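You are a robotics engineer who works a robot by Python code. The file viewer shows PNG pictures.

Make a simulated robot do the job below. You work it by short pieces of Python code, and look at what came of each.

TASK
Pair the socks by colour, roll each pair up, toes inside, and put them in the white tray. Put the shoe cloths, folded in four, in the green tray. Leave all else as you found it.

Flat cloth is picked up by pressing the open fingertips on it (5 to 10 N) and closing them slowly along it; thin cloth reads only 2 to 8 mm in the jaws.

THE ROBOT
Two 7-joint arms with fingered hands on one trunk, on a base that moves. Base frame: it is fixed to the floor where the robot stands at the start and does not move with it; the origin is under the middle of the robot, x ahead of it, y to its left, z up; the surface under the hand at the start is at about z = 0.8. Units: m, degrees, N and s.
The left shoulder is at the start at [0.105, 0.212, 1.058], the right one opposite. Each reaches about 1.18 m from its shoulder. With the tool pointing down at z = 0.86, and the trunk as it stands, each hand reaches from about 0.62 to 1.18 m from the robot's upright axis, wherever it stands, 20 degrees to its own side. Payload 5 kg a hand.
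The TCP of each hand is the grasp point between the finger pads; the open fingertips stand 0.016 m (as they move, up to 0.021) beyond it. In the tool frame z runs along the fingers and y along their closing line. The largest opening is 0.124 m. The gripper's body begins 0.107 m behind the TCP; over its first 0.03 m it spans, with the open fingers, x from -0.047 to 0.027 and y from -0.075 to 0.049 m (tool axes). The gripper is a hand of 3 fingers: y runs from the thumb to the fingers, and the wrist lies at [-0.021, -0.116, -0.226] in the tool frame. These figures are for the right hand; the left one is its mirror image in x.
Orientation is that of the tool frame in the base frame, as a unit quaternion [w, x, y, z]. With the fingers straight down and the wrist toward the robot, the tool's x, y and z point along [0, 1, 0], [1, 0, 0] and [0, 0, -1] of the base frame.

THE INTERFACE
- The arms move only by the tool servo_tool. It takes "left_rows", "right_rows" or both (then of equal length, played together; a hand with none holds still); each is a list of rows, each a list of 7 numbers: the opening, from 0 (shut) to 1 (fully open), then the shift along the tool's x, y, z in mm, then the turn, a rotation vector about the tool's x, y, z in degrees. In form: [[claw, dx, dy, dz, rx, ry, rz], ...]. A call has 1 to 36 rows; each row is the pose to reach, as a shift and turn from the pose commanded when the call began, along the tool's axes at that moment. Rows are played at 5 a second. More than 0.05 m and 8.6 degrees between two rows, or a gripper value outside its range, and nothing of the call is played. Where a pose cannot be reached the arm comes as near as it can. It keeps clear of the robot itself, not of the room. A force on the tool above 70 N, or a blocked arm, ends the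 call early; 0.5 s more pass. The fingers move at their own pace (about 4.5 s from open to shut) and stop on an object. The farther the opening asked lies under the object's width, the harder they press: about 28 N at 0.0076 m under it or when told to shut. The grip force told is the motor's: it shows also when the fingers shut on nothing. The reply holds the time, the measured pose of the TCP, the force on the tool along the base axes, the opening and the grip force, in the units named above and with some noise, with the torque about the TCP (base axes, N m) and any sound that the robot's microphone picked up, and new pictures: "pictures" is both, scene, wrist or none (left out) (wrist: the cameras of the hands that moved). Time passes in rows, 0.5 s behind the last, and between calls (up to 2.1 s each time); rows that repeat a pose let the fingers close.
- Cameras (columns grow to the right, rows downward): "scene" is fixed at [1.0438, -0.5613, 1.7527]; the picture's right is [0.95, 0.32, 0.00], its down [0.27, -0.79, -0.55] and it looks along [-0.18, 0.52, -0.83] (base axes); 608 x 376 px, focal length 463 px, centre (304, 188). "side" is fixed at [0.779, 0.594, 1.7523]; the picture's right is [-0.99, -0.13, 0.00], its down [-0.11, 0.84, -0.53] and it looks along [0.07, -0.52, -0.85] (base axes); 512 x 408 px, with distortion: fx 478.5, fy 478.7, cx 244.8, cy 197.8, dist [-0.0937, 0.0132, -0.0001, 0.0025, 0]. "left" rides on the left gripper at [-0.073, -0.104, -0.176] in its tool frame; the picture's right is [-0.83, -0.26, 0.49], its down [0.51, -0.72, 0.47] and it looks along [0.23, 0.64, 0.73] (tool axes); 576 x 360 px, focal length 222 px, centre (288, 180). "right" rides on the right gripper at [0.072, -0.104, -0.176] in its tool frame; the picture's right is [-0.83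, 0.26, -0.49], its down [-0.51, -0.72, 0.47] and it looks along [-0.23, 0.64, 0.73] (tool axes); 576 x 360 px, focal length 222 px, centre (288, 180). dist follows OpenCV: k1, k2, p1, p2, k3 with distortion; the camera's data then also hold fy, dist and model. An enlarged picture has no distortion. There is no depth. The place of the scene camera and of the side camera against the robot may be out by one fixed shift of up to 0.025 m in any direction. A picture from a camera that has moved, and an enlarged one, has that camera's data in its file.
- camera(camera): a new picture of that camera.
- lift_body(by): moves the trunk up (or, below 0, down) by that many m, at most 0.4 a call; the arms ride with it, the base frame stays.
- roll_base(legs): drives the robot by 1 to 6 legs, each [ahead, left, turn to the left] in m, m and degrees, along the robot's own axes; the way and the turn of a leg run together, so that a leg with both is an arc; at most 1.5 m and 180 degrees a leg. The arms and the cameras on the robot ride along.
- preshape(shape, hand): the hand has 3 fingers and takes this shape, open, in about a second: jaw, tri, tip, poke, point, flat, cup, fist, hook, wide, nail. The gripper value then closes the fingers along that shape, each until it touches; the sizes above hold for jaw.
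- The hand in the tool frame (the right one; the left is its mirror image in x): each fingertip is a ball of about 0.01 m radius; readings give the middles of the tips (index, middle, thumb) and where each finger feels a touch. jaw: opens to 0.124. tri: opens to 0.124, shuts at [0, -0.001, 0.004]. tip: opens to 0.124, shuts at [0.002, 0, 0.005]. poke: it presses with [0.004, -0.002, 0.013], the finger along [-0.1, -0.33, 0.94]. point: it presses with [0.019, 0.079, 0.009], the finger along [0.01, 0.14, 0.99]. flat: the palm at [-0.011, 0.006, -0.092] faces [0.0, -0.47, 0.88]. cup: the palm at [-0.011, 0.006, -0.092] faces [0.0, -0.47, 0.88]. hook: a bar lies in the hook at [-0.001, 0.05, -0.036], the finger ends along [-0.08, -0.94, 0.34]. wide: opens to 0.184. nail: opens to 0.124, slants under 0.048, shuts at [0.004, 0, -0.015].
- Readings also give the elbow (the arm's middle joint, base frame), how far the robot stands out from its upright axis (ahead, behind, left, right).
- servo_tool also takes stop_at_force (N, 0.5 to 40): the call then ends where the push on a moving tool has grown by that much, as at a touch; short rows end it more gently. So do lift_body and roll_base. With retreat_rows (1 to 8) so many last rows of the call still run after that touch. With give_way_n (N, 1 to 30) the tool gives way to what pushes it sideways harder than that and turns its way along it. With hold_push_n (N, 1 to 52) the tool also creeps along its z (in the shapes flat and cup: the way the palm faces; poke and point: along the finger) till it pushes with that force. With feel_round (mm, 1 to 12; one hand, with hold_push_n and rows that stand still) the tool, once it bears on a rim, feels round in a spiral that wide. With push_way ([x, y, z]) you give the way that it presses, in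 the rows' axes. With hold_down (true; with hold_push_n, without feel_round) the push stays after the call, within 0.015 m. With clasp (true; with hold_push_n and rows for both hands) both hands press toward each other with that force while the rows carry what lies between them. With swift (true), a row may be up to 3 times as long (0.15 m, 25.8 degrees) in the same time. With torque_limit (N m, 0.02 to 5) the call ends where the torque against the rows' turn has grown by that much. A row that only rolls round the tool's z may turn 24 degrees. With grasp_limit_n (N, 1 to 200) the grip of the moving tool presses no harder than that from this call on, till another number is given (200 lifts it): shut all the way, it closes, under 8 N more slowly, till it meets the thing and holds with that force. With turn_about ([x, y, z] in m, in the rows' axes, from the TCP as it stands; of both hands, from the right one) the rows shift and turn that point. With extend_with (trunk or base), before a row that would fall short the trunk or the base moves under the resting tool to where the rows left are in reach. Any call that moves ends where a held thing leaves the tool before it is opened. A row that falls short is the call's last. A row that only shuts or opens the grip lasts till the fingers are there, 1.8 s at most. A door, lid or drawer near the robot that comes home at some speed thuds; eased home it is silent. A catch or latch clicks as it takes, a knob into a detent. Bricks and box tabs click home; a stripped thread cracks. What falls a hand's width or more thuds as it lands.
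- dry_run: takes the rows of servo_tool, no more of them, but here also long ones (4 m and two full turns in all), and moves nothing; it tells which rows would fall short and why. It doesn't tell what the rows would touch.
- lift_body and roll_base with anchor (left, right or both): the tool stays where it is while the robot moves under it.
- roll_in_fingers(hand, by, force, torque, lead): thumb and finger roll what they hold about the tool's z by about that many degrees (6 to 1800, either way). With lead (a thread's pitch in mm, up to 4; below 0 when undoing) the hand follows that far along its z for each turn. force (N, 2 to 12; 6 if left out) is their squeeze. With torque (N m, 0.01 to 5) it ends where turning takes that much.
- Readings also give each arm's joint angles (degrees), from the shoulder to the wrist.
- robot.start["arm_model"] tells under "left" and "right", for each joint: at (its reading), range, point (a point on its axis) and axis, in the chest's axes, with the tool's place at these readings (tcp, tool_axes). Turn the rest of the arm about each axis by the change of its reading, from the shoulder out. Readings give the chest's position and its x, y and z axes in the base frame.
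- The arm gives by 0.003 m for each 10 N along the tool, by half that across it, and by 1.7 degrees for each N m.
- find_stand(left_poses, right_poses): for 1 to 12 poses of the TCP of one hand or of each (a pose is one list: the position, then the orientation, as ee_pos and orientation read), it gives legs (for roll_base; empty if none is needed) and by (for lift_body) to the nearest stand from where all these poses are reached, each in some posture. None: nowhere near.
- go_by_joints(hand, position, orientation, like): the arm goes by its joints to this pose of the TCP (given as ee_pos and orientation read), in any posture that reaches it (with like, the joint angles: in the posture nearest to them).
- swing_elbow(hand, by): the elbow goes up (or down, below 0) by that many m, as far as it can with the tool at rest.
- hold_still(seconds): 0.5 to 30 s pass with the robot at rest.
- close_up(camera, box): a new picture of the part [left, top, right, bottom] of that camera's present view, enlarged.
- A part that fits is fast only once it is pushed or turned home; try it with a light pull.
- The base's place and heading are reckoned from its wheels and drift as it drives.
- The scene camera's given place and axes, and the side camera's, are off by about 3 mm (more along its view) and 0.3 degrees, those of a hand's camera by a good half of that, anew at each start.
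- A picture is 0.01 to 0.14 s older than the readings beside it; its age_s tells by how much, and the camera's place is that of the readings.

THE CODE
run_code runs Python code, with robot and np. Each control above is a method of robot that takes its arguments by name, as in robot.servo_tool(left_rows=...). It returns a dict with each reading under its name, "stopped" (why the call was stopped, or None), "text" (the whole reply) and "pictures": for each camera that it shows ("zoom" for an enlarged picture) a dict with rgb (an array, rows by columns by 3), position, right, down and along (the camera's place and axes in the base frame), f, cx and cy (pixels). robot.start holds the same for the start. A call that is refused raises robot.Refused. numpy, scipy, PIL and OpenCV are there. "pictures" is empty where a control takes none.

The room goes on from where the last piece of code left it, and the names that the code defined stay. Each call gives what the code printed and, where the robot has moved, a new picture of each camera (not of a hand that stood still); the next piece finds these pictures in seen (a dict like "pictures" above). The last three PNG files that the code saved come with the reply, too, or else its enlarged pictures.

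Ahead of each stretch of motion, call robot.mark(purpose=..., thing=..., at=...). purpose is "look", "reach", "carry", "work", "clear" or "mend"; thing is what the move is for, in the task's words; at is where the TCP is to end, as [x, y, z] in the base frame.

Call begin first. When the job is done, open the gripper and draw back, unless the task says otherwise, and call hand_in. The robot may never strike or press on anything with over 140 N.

Request:
begin()

```text
The code runs in /workdir/runs/start0.
time_s: 0.0
left_ee_pos: [0.6163, 0.322, 0.9295]
left_orientation: [0.002, 0.704, 0.71, 0.002]
left_contact_force: [0.0, 0.0, 0.0]
left_ft_torque: [0.0, 0.0, 0.0]
left_width: 0.1237
left_gripper_force: 0.2
left_shape: jaw
left_fingertips: [[-0.0092, 0.0714, 0.0047], [0.016, 0.0715, 0.0045], [0.0, -0.0721, 0.0021]]
left_joint angles: [76.5, 61.8, -13.9, 134.1, 61.3, -101.6, 45.5]
left_elbow: [0.2789, 0.6289, 0.8989]
right_ee_pos: [0.6408, -0.2711, 0.961]
right_orientation: [-0.001, 0.708, 0.706, -0.004]
right_contact_force: [0.0, 0.0, 0.0]
right_ft_torque: [0.0, 0.0, 0.0]
right_width: 0.1237
right_gripper_force: 0.0
right_shape: jaw
right_fingertips: [[0.009, 0.0706, 0.0039], [-0.0159, 0.0715, 0.0051], [0.0004, -0.0721, 0.0022]]
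right_joint angles: [95.4, 59.3, -31.9, 131.1, -116.7, 103.3, -128.0]
right_elbow: [0.3421, -0.613, 0.9461]
trunk travel left (down, up): [-0.247, 0.317]
robot x, y, heading: [-0.0014, -0.0014, 0.0]
stands out: [0.74, 0.3, 0.72, 0.71]
chest position: [0.0892, -0.0001, 1.0707]
chest axes: [[0.7929, 0.0, -0.6093], [0.0, 1.0, 0.0], [0.6093, 0.0, 0.7929]]
at 0 s; pictures: scene, right, left, side
```

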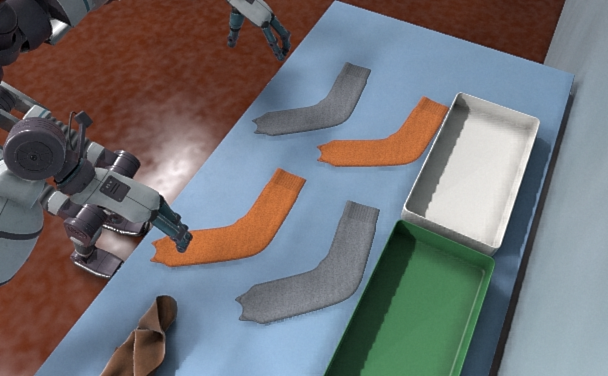

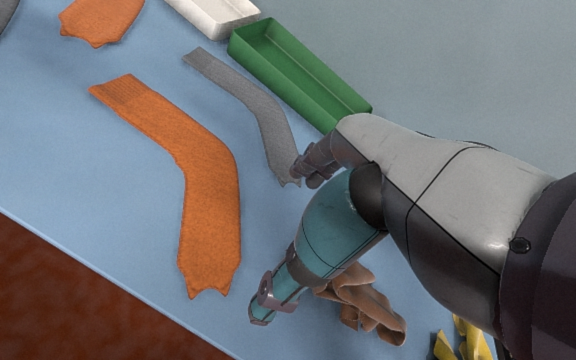

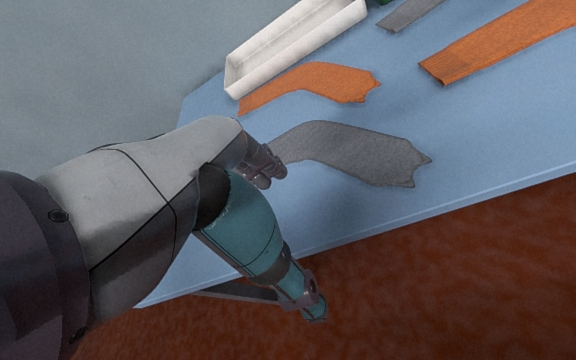

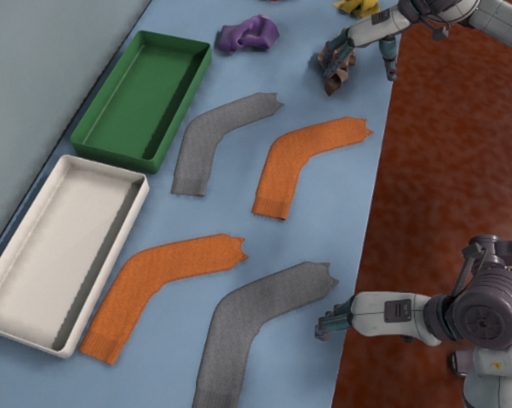

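```python
import os, json
from PIL import Image
print(robot.start.keys())
for k,v in robot.start['pictures'].items():
    print(k, {a:(b if a!='rgb' else b.shape) for a,b in v.items()})
print(robot.start['arm_model'])
def save(p,name,scale=1):
    im=Image.fromarray(p['rgb'] if isinstance(p,dict) else p)
    if scale!=1: im=im.resize((int(im.width*scale),int(im.height*scale)),Image.LANCZOS)
    im.save(name)
r=robot.close_up(camera='side',box=[180,0,420,120]); save(r['pictures']['zoom'],'a.png')
print({a:(b if a!='rgb' else b.shape) for a,b in r['pictures']['zoom'].items()})
r=robot.close_up(camera='right',box=[280,200,576,360]); save(r['pictures']['zoom'],'b.png')
r=robot.close_up(camera='scene',box=[0,200,304,376]); save(r['pictures']['zoom'],'c.png')
```

```text
dict_keys(['stopped', 'text', 'time_s', 'left_ee_pos', 'left_orientation', 'left_contact_force', 'left_ft_torque', 'left_width', 'left_gripper_force', 'left_shape', 'left_fingertips', 'left_joint angles', 'left_elbow', 'right_ee_pos', 'right_orientation', 'right_contact_force', 'right_ft_torque', 'right_width', 'right_gripper_force', 'right_shape', 'right_fingertips', 'right_joint angles', 'right_elbow', 'trunk travel left (down, up)', 'robot x, y, heading', 'stands out', 'chest position', 'chest axes', 'pictures', 'arm_model'])
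scene {'position': array([ 1.0438, -0.5613,  1.7527]), 'right': array([0.9469, 0.3216, 0.    ]), 'down': array([ 0.2677, -0.7881, -0.5542]), 'along': array([-0.1782,  0.5248, -0.8324]), 'f': 462.9, 'cx': 304.0, 'cy': 188.0, 'age_s': 0.02, 'rgb': (376, 608, 3)}
right {'position': array([ 0.537 , -0.1972,  1.1376]), 'right': array([ 0.2616, -0.8294,  0.4937]), 'down': array([-0.7254, -0.5064, -0.4662]), 'along': array([ 0.6366, -0.2361, -0.7341]), 'f': 222.0, 'cx': 288.0, 'cy': 180.0, 'age_s': 0.045, 'rgb': (360, 576, 3)}
left {'position': array([0.5117, 0.249 , 1.1058]), 'right': array([-0.251 , -0.8314, -0.4958]), 'down': array([-0.7224,  0.5019, -0.4758]), 'along': array([ 0.6444,  0.2388, -0.7265]), 'f': 222.0, 'cx': 288.0, 'cy': 180.0, 'age_s': 0.02, 'rgb': (360, 576, 3)}
side {'position': array([0.779 , 0.594 , 1.7523]), 'right': array([-0.9909, -0.1346,  0.    ]), 'down': array([-0.1144,  0.8422, -0.5269]), 'along': array([ 0.0709, -0.5221, -0.8499]), 'f': 478.5, 'cx': 244.8, 'cy': 197.8, 'fy': 478.7, 'dist': array([-0.0937,  0.0132, -0.0001,  0.0025,  0.    ]), 'model': 'radial', 'age_s': 0.022, 'rgb': (408, 512, 3)}
{'left': {'at': [76.5, 61.8, -13.91, 134.15, 61.29, -101.56, 45.49], 'range': [[-66.0, 170.0], [-23.0, 147.0], [-147.0, 147.0], [2.0, 144.0], [-164.0, 164.0], [-115.0, 115.0], [-172.0, 172.0]], 'point': [[0.02, 0.1279, 0.0], [0.02, 0.2117, 0.0], [0.0859, 0.3382, -0.0158], [0.2553, 0.6293, -0.0207], [0.2767, 0.5509, 0.1004], [0.2738, 0.3421, 0.3162], [0.3269, 0.3424, 0.3019]], 'axis': [[0.0, -1.0, 0.0], [0.2335, 0.0, 0.9724], [-0.4595, -0.8813, 0.1103], [0.7757, -0.4587, -0.4335], [0.0095, 0.6954, -0.7186], [-0.1808, -0.7056, -0.6852], [-0.9654, -0.0056, 0.2605]], 'slides': [False, False, False, False, False, False, False], 'tcp': [0.5038, 0.3218, 0.2095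], 'tool_axes': [[-0.0071, 1.0, -0.0047], [0.7891, 0.0084, 0.6142], [0.6143, 0.0007, -0.7891]]}, 'right': {'at': [95.42, 59.28, -31.85, 131.05, -116.71, 103.29, -128.02], 'range': [[-66.0, 170.0], [-23.0, 147.0], [-147.0, 147.0], [2.0, 144.0], [-164.0, 164.0], [-115.0, 115.0], [-172.0, 172.0]], 'point': [[0.02, -0.128, 0.0], [0.02, -0.2117, 0.0], [0.093, -0.3351, 0.0069], [0.2766, -0.6133, 0.055], [0.2916, -0.5217, 0.1674], [0.2754, -0.2911, 0.3591], [0.3283, -0.2914, 0.3441]], 'axis': [[0.0, -1.0, 0.0], [0.0944, 0.0, -0.9955], [0.5086, -0.8597, 0.0482], [-0.7768, -0.4339, 0.4564], [-0.0539, 0.7679, 0.6383], [-0.2113, 0.616, -0.7589], [0.9622, -0.0055, -0.2724]], 'slides': [False, False, False, False, False, False, False], 'tcp': [0.504, -0.2712, 0.2494], 'tool_axes': [[0.0053, 1.0, -0.0015], [0.7966, -0.0033, 0.6045], [0.6045, -0.0044, -0.7966]]}}
{'position': array([0.779 , 0.594 , 1.7523]), 'right': array([-0.9909, -0.1346,  0.    ]), 'down': array([-0.1144,  0.8422, -0.5269]), 'along': array([ 0.0709, -0.5221, -0.8499]), 'f': 996.5, 'cx': 137.8, 'cy': 467.0, 'age_s': 0.022, 'rgb': (410, 512, 3)}
at 0 s; pictures: a.png, b.png, c.png
```

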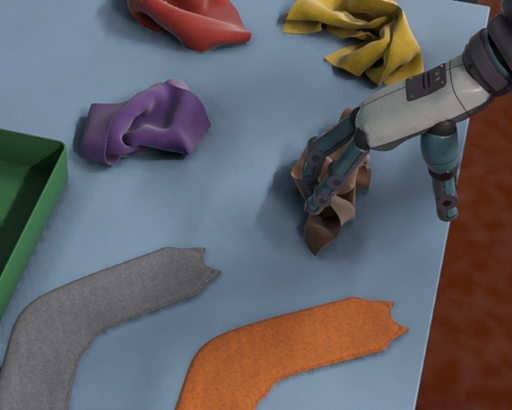

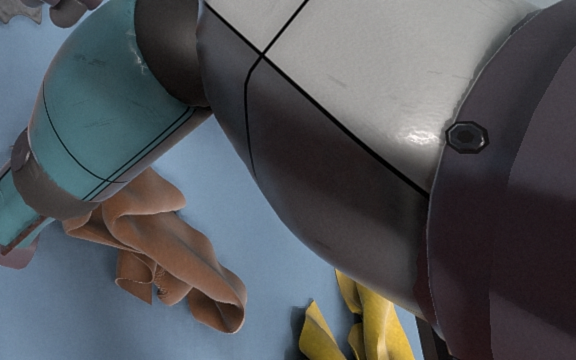

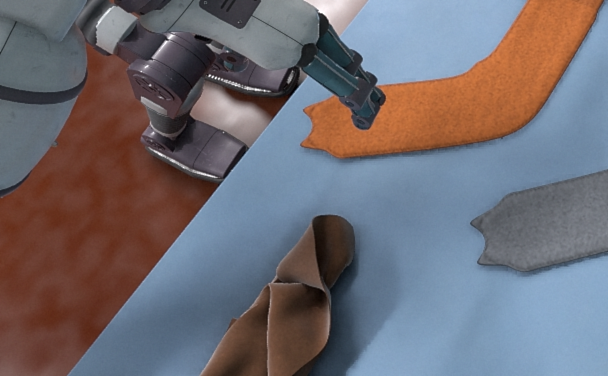

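```python
r=robot.close_up(camera='side',box=[200,0,300,60]); save(r['pictures']['zoom'],'a.png',1.6)
r=robot.close_up(camera='side',box=[300,0,400,40]); save(r['pictures']['zoom'],'b.png',1.6)
r=robot.close_up(camera='side',box=[112,0,512,10]); save(r['pictures']['zoom'],'c.png',1.6)
print({a:(b if a!='rgb' else b.shape) for a,b in r['pictures']['zoom'].items()})
```

```text
{'position': array([0.779 , 0.594 , 1.7523]), 'right': array([-0.9909, -0.1346,  0.    ]), 'down': array([-0.1144,  0.8422, -0.5269]), 'along': array([ 0.0709, -0.5221, -0.8499]), 'f': 590.5, 'cx': 168.4, 'cy': 276.7, 'age_s': 0.022, 'rgb': (410, 512, 3)}
at 0 s; pictures: a.png, b.png, c.png
```

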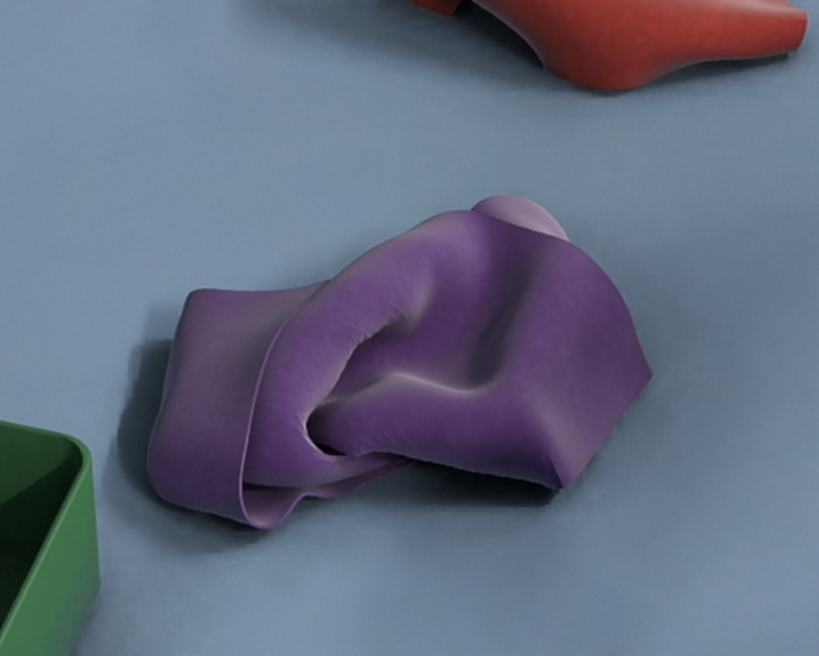

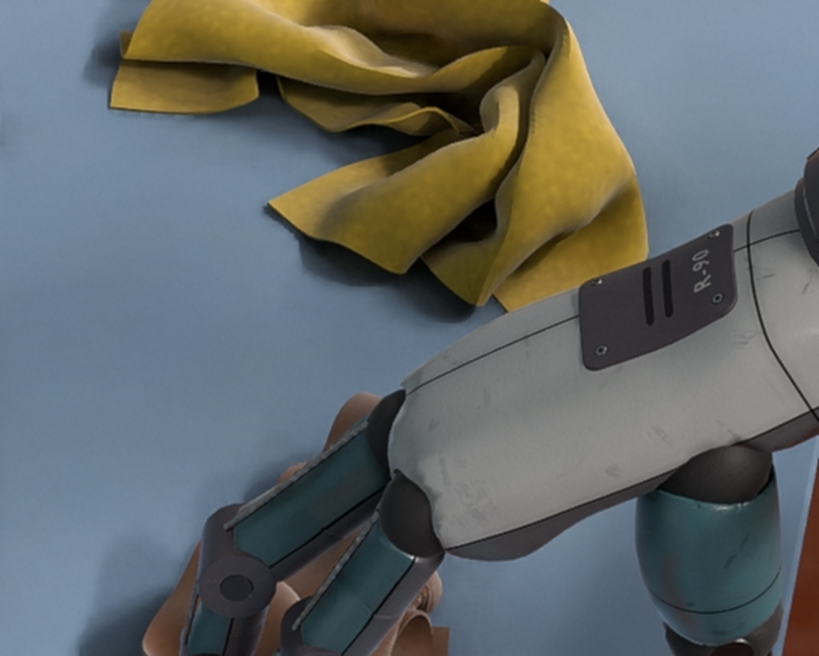

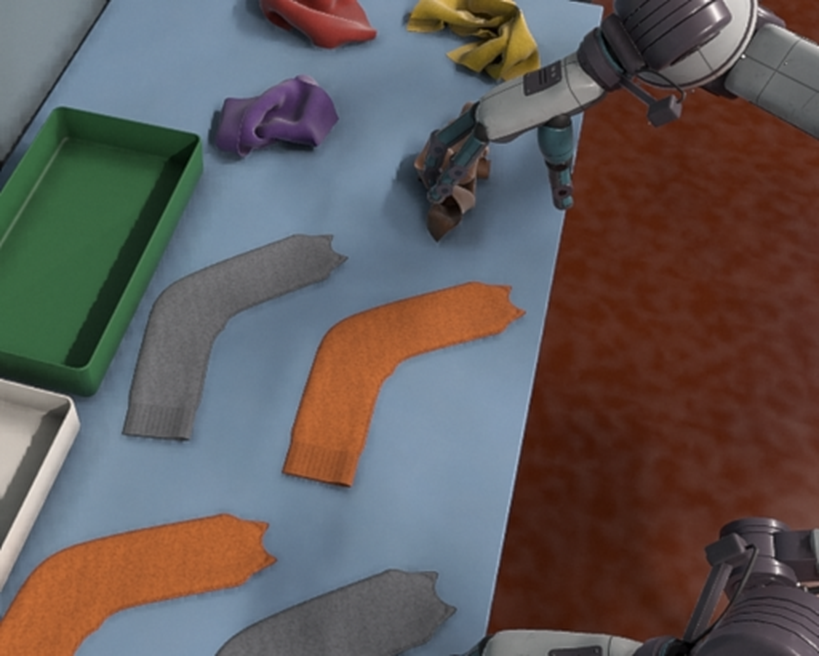

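```python
import cv2
from scipy.spatial.transform import Rotation as Rot
def proj(p,P):
    P=np.asarray(P,float); d=P-p['position']
    x=d@p['right']; y=d@p['down']; z=d@p['along']
    x=x/z; y=y/z
    if 'dist' in p and p['dist'] is not None:
        k1,k2,p1,p2,k3=p['dist']; r2=x*x+y*y
        s=1+k1*r2+k2*r2**2+k3*r2**3
        x,y=x*s+2*p1*x*y+p2*(r2+2*x*x), y*s+p1*(r2+2*y*y)+2*p2*x*y
    return np.stack([p['f']*x+p['cx'],p.get('fy',p['f'])*y+p['cy'],z],-1)
def ray(p,u,v):
    x=(u-p['cx'])/p['f']; y=(v-p['cy'])/p.get('fy',p['f'])
    if 'dist' in p and p['dist'] is not None:
        q=cv2.undistortPoints(np.array([[[x,y]]],float),np.eye(3),np.array(p['dist'],float))[0,0]; x,y=q
    d=p['along']+x*p['right']+y*p['down']; return d/np.linalg.norm(d)
def hit(p,u,v,z):
    d=ray(p,u,v); return p['position']+d*(z-p['position'][2])/d[2]
def tri(obs):
    A=np.zeros((3,3));b=np.zeros(3)
    for p,u,v in obs:
        d=ray(p,u,v);M=np.eye(3)-np.outer(d,d);A+=M;b+=M@p['position']
    X=np.linalg.solve(A,b)
    return X,[float(np.linalg.norm(np.cross(X-p['position'],ray(p,u,v)))) for p,u,v in obs]
def ortho(p,z,x0,x1,y0,y1,res=0.001,grid=0.05):
    # picture: up = +x, left = +y
    xs=np.arange(x1,x0,-res); ys=np.arange(y1,y0,-res)
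    X,Y=np.meshgrid(xs,ys,indexing='ij')
    uv=proj(p,np.stack([X,Y,np.full_like(X,z)],-1))
    u=uv[...,0].astype(np.float32)-0.5; v=uv[...,1].astype(np.float32)-0.5
    u[uv[...,2]<0.01]=-100
    im=cv2.remap(np.ascontiguousarray(p['rgb']),u,v,cv2.INTER_CUBIC)
    if grid: im=drawgrid(im,x0,x1,y0,y1,res,grid)
    return im
def drawgrid(im,x0,x1,y0,y1,res,grid):
    ov=im.copy()
    for x in np.arange(np.ceil(x0/grid)*grid,x1,grid):
        r=int(round((x1-x)/res)); cv2.line(ov,(0,r),(im.shape[1],r),(255,255,255),1)
    for y in np.arange(np.ceil(y0/grid)*grid,y1,grid):
        c=int(round((y1-y)/res)); cv2.line(ov,(c,0),(c,im.shape[0]),(255,255,255),1)
    im=cv2.addWeighted(ov,0.25,im,0.75,0)
    for x in np.arange(np.ceil(x0/grid)*grid,x1,grid):
        r=int(round((x1-x)/res)); cv2.putText(im,'%.2f'%x,(2,r-2),cv2.FONT_HERSHEY_SIMPLEX,0.38,(255,255,0),1,cv2.LINE_AA)
    for y in np.arange(np.ceil(y0/grid)*grid,y1,grid):
        c=int(round((y1-y)/res)); cv2.putText(im,'%.2f'%y,(c+2,11),cv2.FONT_HERSHEY_SIMPLEX,0.38,(255,255,0),1,cv2.LINE_AA)
    return im
S=robot.start['pictures']
for k,n in (('scene','a.png'),('side','b.png'),('right','c.png')):
    save(ortho(S[k],0.8,0.5,1.4,-0.9,0.65,0.00125,0.1),n)
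```

```text
at 0 s; pictures: a.png, b.png, c.png
```

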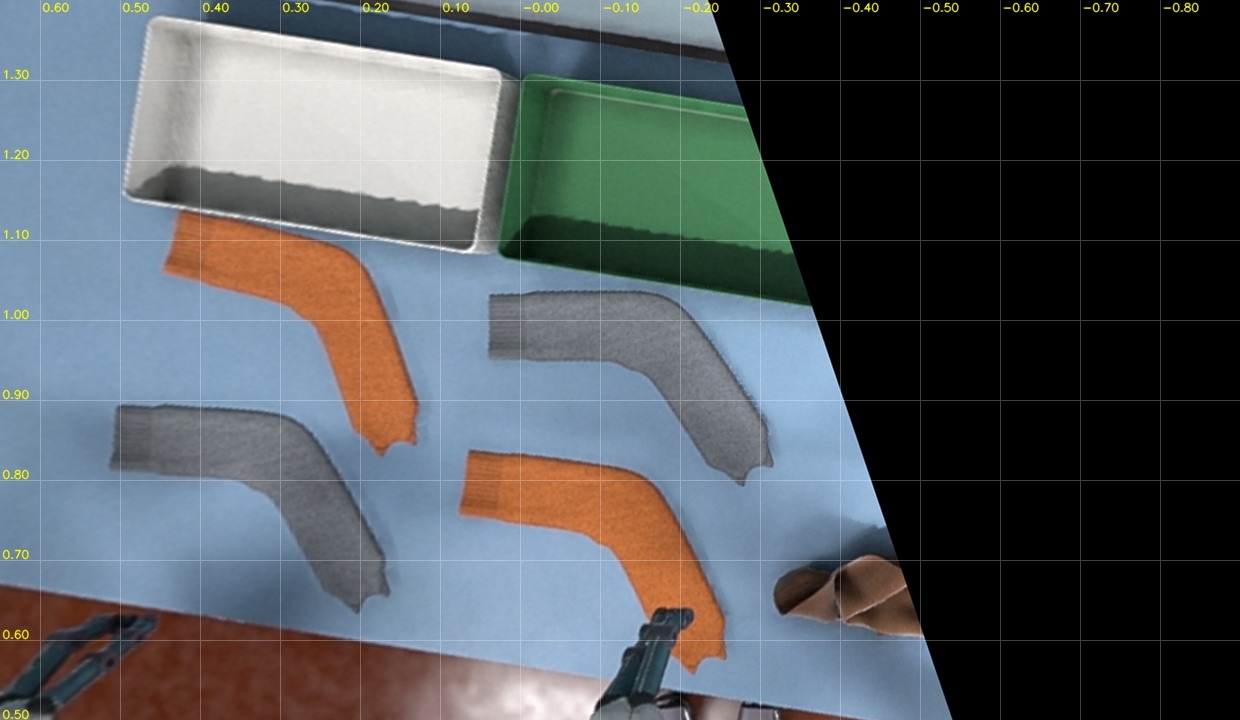

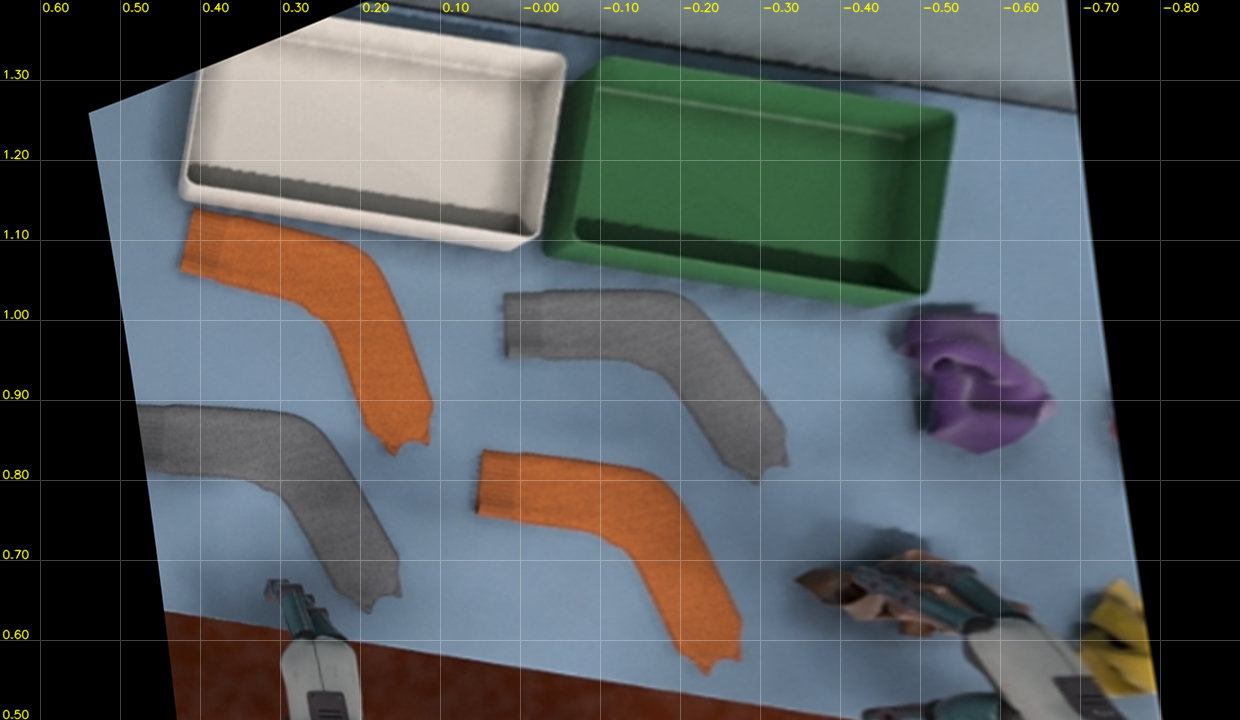

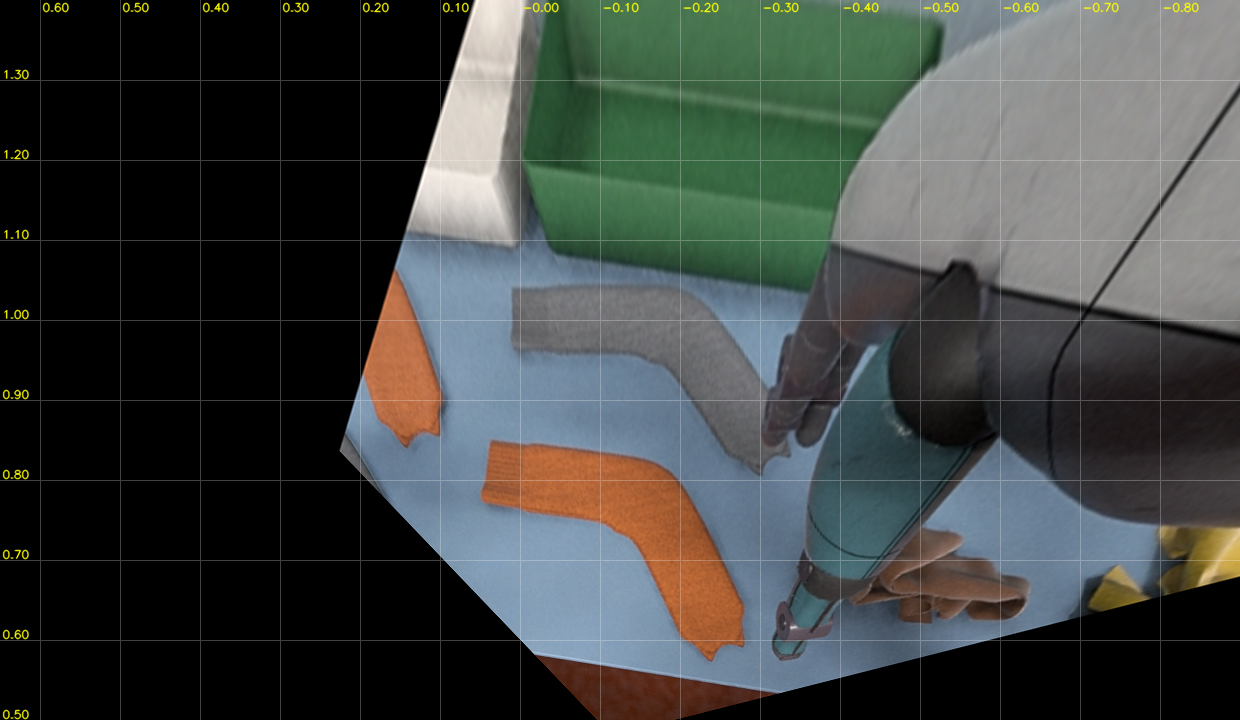

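```python
def zoom(cam,box):
    return robot.close_up(camera=cam,box=[int(round(b)) for b in box])['pictures']['zoom']
Z={}
Z['sc1']=zoom('scene',[230,140,400,245]); save(Z['sc1'],'a.png',1.5)
Z['si1']=zoom('side',[160,140,320,268]); save(Z['si1'],'b.png',1.5)
Z['r1']=zoom('right',[40,0,240,125]); save(Z['r1'],'c.png',1.5)
```

```text
at 0 s; pictures: a.png, b.png, c.png
```

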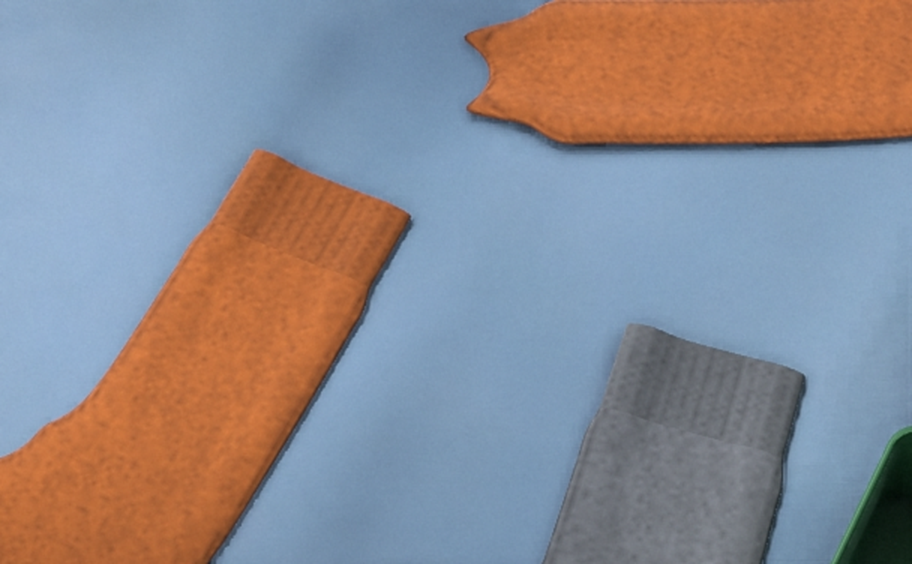

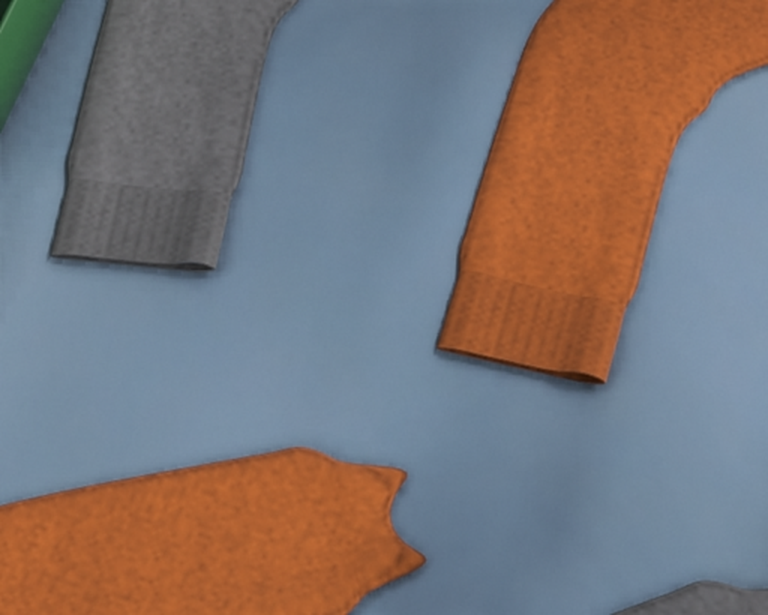

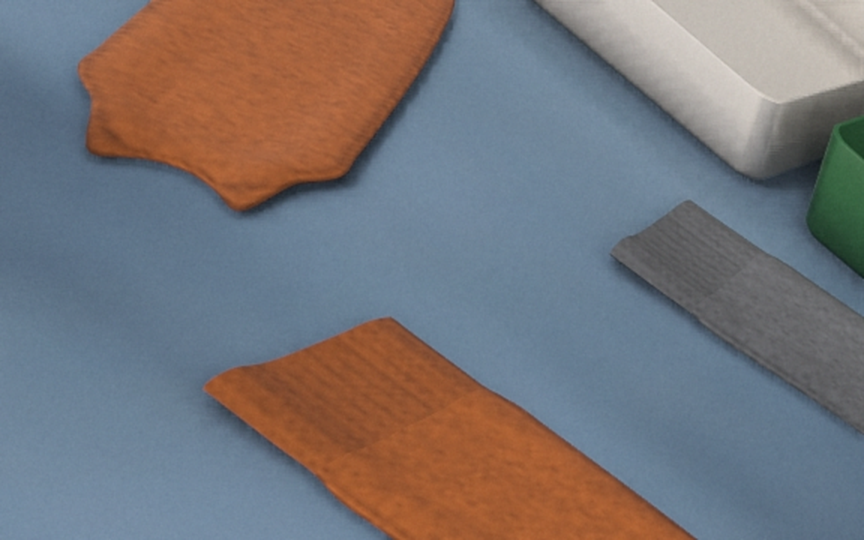

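```python
F=[((257,151),(606,383),(204,388)),((410,215),(437,348),(391,318)),((629,325),(215,268),(612,253)),((805,376),(51,256),(690,200)),((466,38),(425,560),(88,150)),((468,109),(406,472),(239,210))]
for a,b,c in F:
    X,e=tri([(Z['sc1'],a[0]/1.5,a[1]/1.5),(Z['si1'],b[0]/1.5,b[1]/1.5)])
    print(X.round(4),np.round(e,4), [hit(Z['r1'],c[0]/1.5,c[1]/1.5,z).round(4) for z in (0.80,0.81)])
Z['l1']=zoom('left',[330,0,500,106]); save(Z['l1'],'a.png',1.5)
Z['si2']=zoom('side',[220,200,380,328]); save(Z['si2'],'b.png',1.5)
Z['l2']=zoom('left',[320,110,490,216]); save(Z['l2'],'c.png',1.5)
```

```text
[0.7595 0.0648 0.8158] [0.0025 0.0025] [array([0.7736, 0.0479, 0.8   ]), array([0.7666, 0.0406, 0.81  ])]
[0.8394 0.0549 0.8135] [0.0013 0.0013] [array([0.8502, 0.0361, 0.8   ]), array([0.8409, 0.0292, 0.81  ])]
[0.9513 0.0273 0.8173] [0.0015 0.0015] [array([0.9655, 0.0095, 0.8   ]), array([0.9528, 0.0034, 0.81  ])]
[1.0319 0.0289 0.8138] [0.0011 0.0011] [array([1.0408, 0.01  , 0.8   ]), array([1.0259, 0.0038, 0.81  ])]
[0.8311 0.1637 0.8113] [0.0016 0.0016] [array([0.8413, 0.1442, 0.8   ]), array([0.8323, 0.134 , 0.81  ])]
[0.8455 0.1218 0.8129] [0.0017 0.0017] [array([0.8564, 0.1011, 0.8   ]), array([0.847 , 0.0922, 0.81  ])]
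at 0 s; pictures: a.png, b.png, c.png
```

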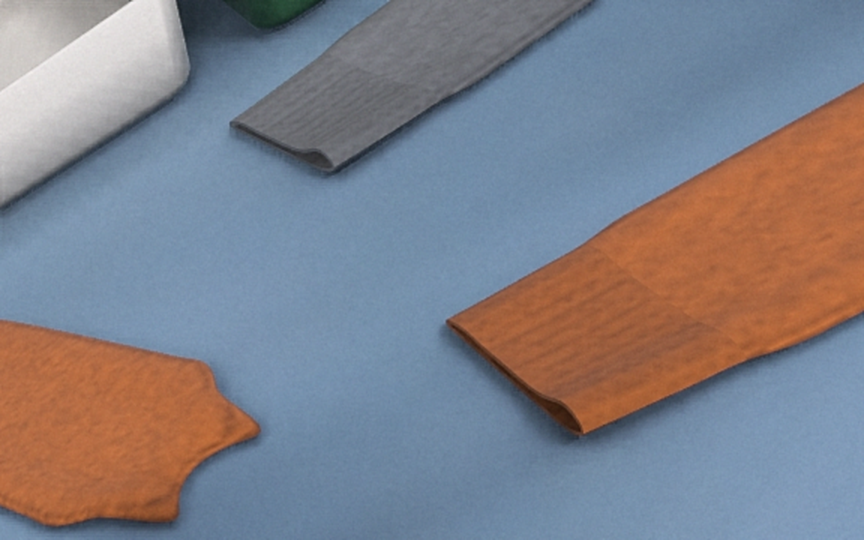

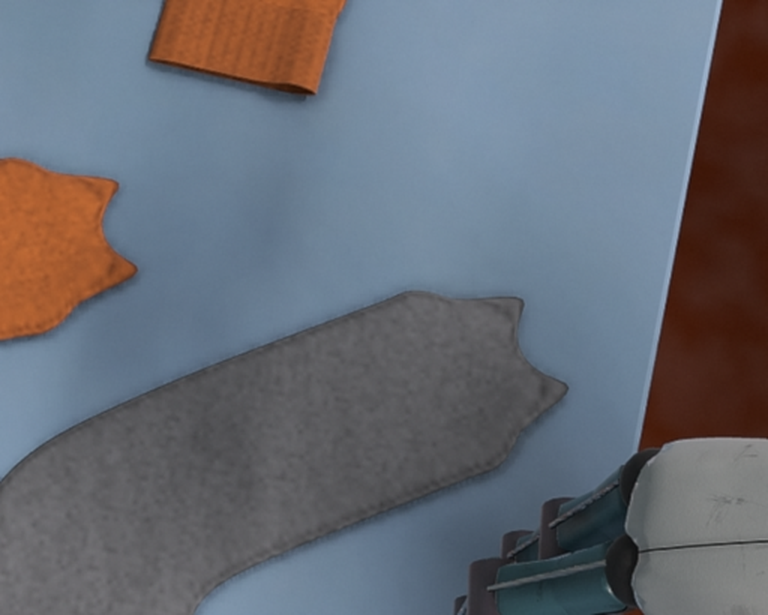

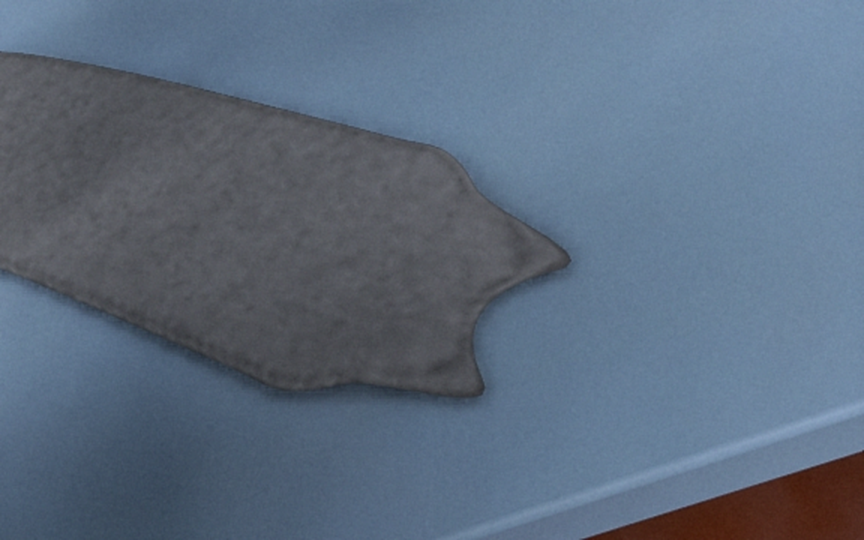

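```python
L=[(583,433),(447,322),(333,170),(231,124),(176,520),(260,432)]
D=[]
for (a,b,c),l in zip(F,L):
    X,e=tri([(Z['sc1'],a[0]/1.5,a[1]/1.5),(Z['si1'],b[0]/1.5,b[1]/1.5)])
    X2,e2=tri([(Z['r1'],c[0]/1.5,c[1]/1.5),(Z['l1'],l[0]/1.5,l[1]/1.5)])
    print(X.round(4),X2.round(4),np.round(e2,4),(X2-X).round(4)); D.append(X2-X)
print(np.mean(D,0))
```

```text
[0.7595 0.0648 0.8158] [0.78   0.0518 0.7977] [0.004 0.004] [ 0.0205 -0.013  -0.0181]
[0.8394 0.0549 0.8135] [0.8615 0.0427 0.7942] [0.0044 0.0044] [ 0.022  -0.0122 -0.0193]
[0.9513 0.0273 0.8173] [0.9794 0.0154 0.7949] [0.0047 0.0047] [ 0.0282 -0.0118 -0.0224]
[1.0319 0.0289 0.8138] [1.0604 0.0175 0.793 ] [0.0052 0.0052] [ 0.0286 -0.0114 -0.0207]
[0.8311 0.1637 0.8113] [0.8522 0.1539 0.7936] [0.0038 0.0038] [ 0.0211 -0.0099 -0.0177]
[0.8455 0.1218 0.8129] [0.869  0.1107 0.7926] [0.0041 0.0041] [ 0.0234 -0.0112 -0.0204]
[ 0.02396964 -0.01157696 -0.01975086]
at 0 s; pictures: none, as the robot has not moved
```

```python
def Rm(q): return Rot.from_quat([q[1],q[2],q[3],q[0]]).as_matrix()
ST=robot.start
def tips(r,h): return np.array(r[h+'_ee_pos'])+np.array(r[h+'_fingertips'])@Rm(r[h+'_orientation']).T
def overlay(p,pts,col=(255,0,0),rad=0.01,scale=1.5,im=None):
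    if im is None: im=cv2.resize(p['rgb'],None,fx=scale,fy=scale,interpolation=cv2.INTER_CUBIC)
    for P in pts:
        u,v,z=proj(p,P); cv2.circle(im,(int(round(u*scale-0.5)),int(round(v*scale-0.5))),max(2,int(rad*p['f']/z*scale)),col,1,cv2.LINE_AA)
    return im
sh=np.array([0.018,-0.0116,-0.014])
ims=[]
for cam,h in (('scene','right'),('scene','left'),('side','right'),('side','left')):
    T=tips(ST,h); uv=proj(S[cam],T.mean(0))
    w=55
    z=zoom(cam,[max(0,uv[0]-w),max(0,uv[1]-w*0.7),uv[0]+w,uv[1]+w*0.7]); Z[cam+h]=z
    im=overlay(z,T,(255,0,0),scale=1.2); im=overlay(z,T-sh,(0,255,0),scale=1.2,im=im); ims.append(im)
save(np.hstack(ims[:2]),'a.png'); save(np.hstack(ims[2:]),'b.png')
```

```text
at 0 s; pictures: a.png, b.png
```

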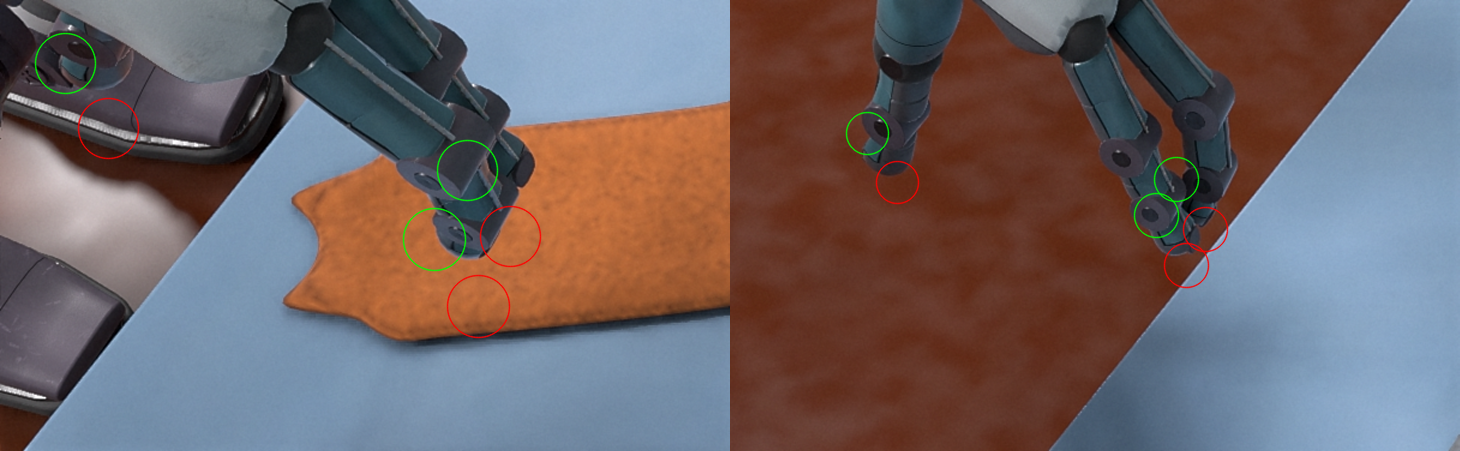

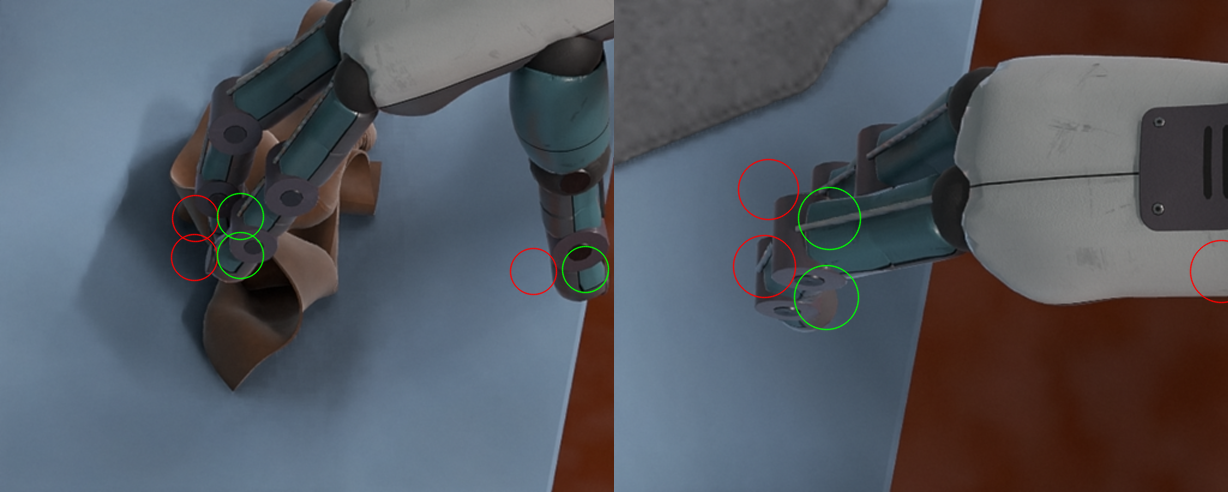

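```python
from scipy.optimize import least_squares
Tr=tips(ST,'right');Tl=tips(ST,'left')
obs=[('sceneright',Tr[1],462,232),('sceneright',Tr[2],88,68),('sceneleft',Tl[2],887-730,155),('sceneleft',Tl[0],1173-730,235),('sceneleft',Tl[1],1193-730,200),
('sideright',Tr[0],232,262),('sideright',Tr[2],578,278),('sideleft',Tl[1],805-614,303)]
def res(s,obs):
    o=[]
    for k,P,u,v in obs:
        q=proj(Z[k],P-s); o+=list((q[:2]-np.array([u,v])/1.2)*q[2]/Z[k]['f'])
    return np.array(o)
for ob in (obs,[o for o in obs if 'right' in o[0]],[o for o in obs if 'left' in o[0]]):
    f=least_squares(res,sh,args=(ob,)); print(f.x.round(4),f.fun.round(4))
```

```text
[ 0.0125 -0.0127 -0.0074] [-0.0018  0.0059  0.0001  0.0025 -0.0024 -0.0039 -0.0015 -0.0028 -0.0018
 -0.0033 -0.003   0.0026 -0.0042  0.0017  0.0002  0.0006]
[ 0.0134 -0.0153 -0.0122] [-0.0025  0.0012 -0.0009 -0.0023 -0.0014  0.0009 -0.0019  0.0001]
[ 0.011  -0.0119 -0.0043] [-0.001  -0.0006 -0.0002  0.0004 -0.0006 -0.     -0.0017  0.0004]
at 0 s; pictures: none, as the robot has not moved
```

```python
SH={'scene':np.array([0.014,-0.013,-0.011]),'side':np.array([0.014,-0.013,-0.011])}
def fixp(cam,p):
    p=dict(p)
    if cam in SH: p['position']=p['position']+SH[cam]
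    return p
def zoom(cam,box):
    return fixp(cam,robot.close_up(camera=cam,box=[int(round(b)) for b in box])['pictures']['zoom'])
def shot(cam): return fixp(cam,robot.camera(camera=cam)['pictures'][cam])
FIX={k:fixp(k,S[k]) for k in ('scene','side')}
def boxfor(cam,pts,pad=3,p=None):
    p=p or (FIX[cam] if cam in FIX else shot(cam))
    uv=proj(p,np.array(pts)); H,W=p['rgb'].shape[:2]
    uv=uv[uv[:,2]>0.02]
    b=[max(0,uv[:,0].min()-pad),max(0,uv[:,1].min()-pad),min(W,uv[:,0].max()+pad),min(H,uv[:,1].max()+pad)]
    return b
def topview(cam,x0,x1,y0,y1,z=0.804,res=0.0005,grid=0.05,tile=0.3):
    p0=FIX[cam] if cam in FIX else shot(cam)
    out=ortho(shot(cam),z,x0,x1,y0,y1,res,0)
    nx=int(np.ceil((x1-x0)/tile-1e-6)); ny=int(np.ceil((y1-y0)/tile-1e-6))
    xs=np.arange(x1,x0,-res); ys=np.arange(y1,y0,-res); X,Y=np.meshgrid(xs,ys,indexing='ij')
    for i in range(nx):
        for j in range(ny):
            a0=x0+(x1-x0)*i/nx; a1=x0+(x1-x0)*(i+1)/nx; b0=y0+(y1-y0)*j/ny; b1=y0+(y1-y0)*(j+1)/ny
            b=boxfor(cam,[[a,c,z] for a in (a0,a1) for c in (b0,b1)],p=p0)
            if b[2]-b[0]<12 or b[3]-b[1]<12: continue
            p=zoom(cam,b); im=ortho(p,z,x0,x1,y0,y1,res,0)
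            m=(X>=a0-1e-6)&(X<=a1+1e-6)&(Y>=b0-1e-6)&(Y<=b1+1e-6)&(im.sum(-1)>0)
            out[m]=im[m]
    return drawgrid(out,x0,x1,y0,y1,res,grid) if grid else out
A=topview('scene',0.53,1.2,-0.4,0.55,res=0.0007,grid=0); B=topview('side',0.53,1.2,-0.4,0.55,res=0.0007,grid=0)
save(drawgrid(A,0.53,1.2,-0.4,0.55,0.0007,0.05),'a.png'); save(drawgrid(B,0.53,1.2,-0.4,0.55,0.0007,0.05),'b.png')
```

```text
at 0 s; pictures: a.png, b.png
```

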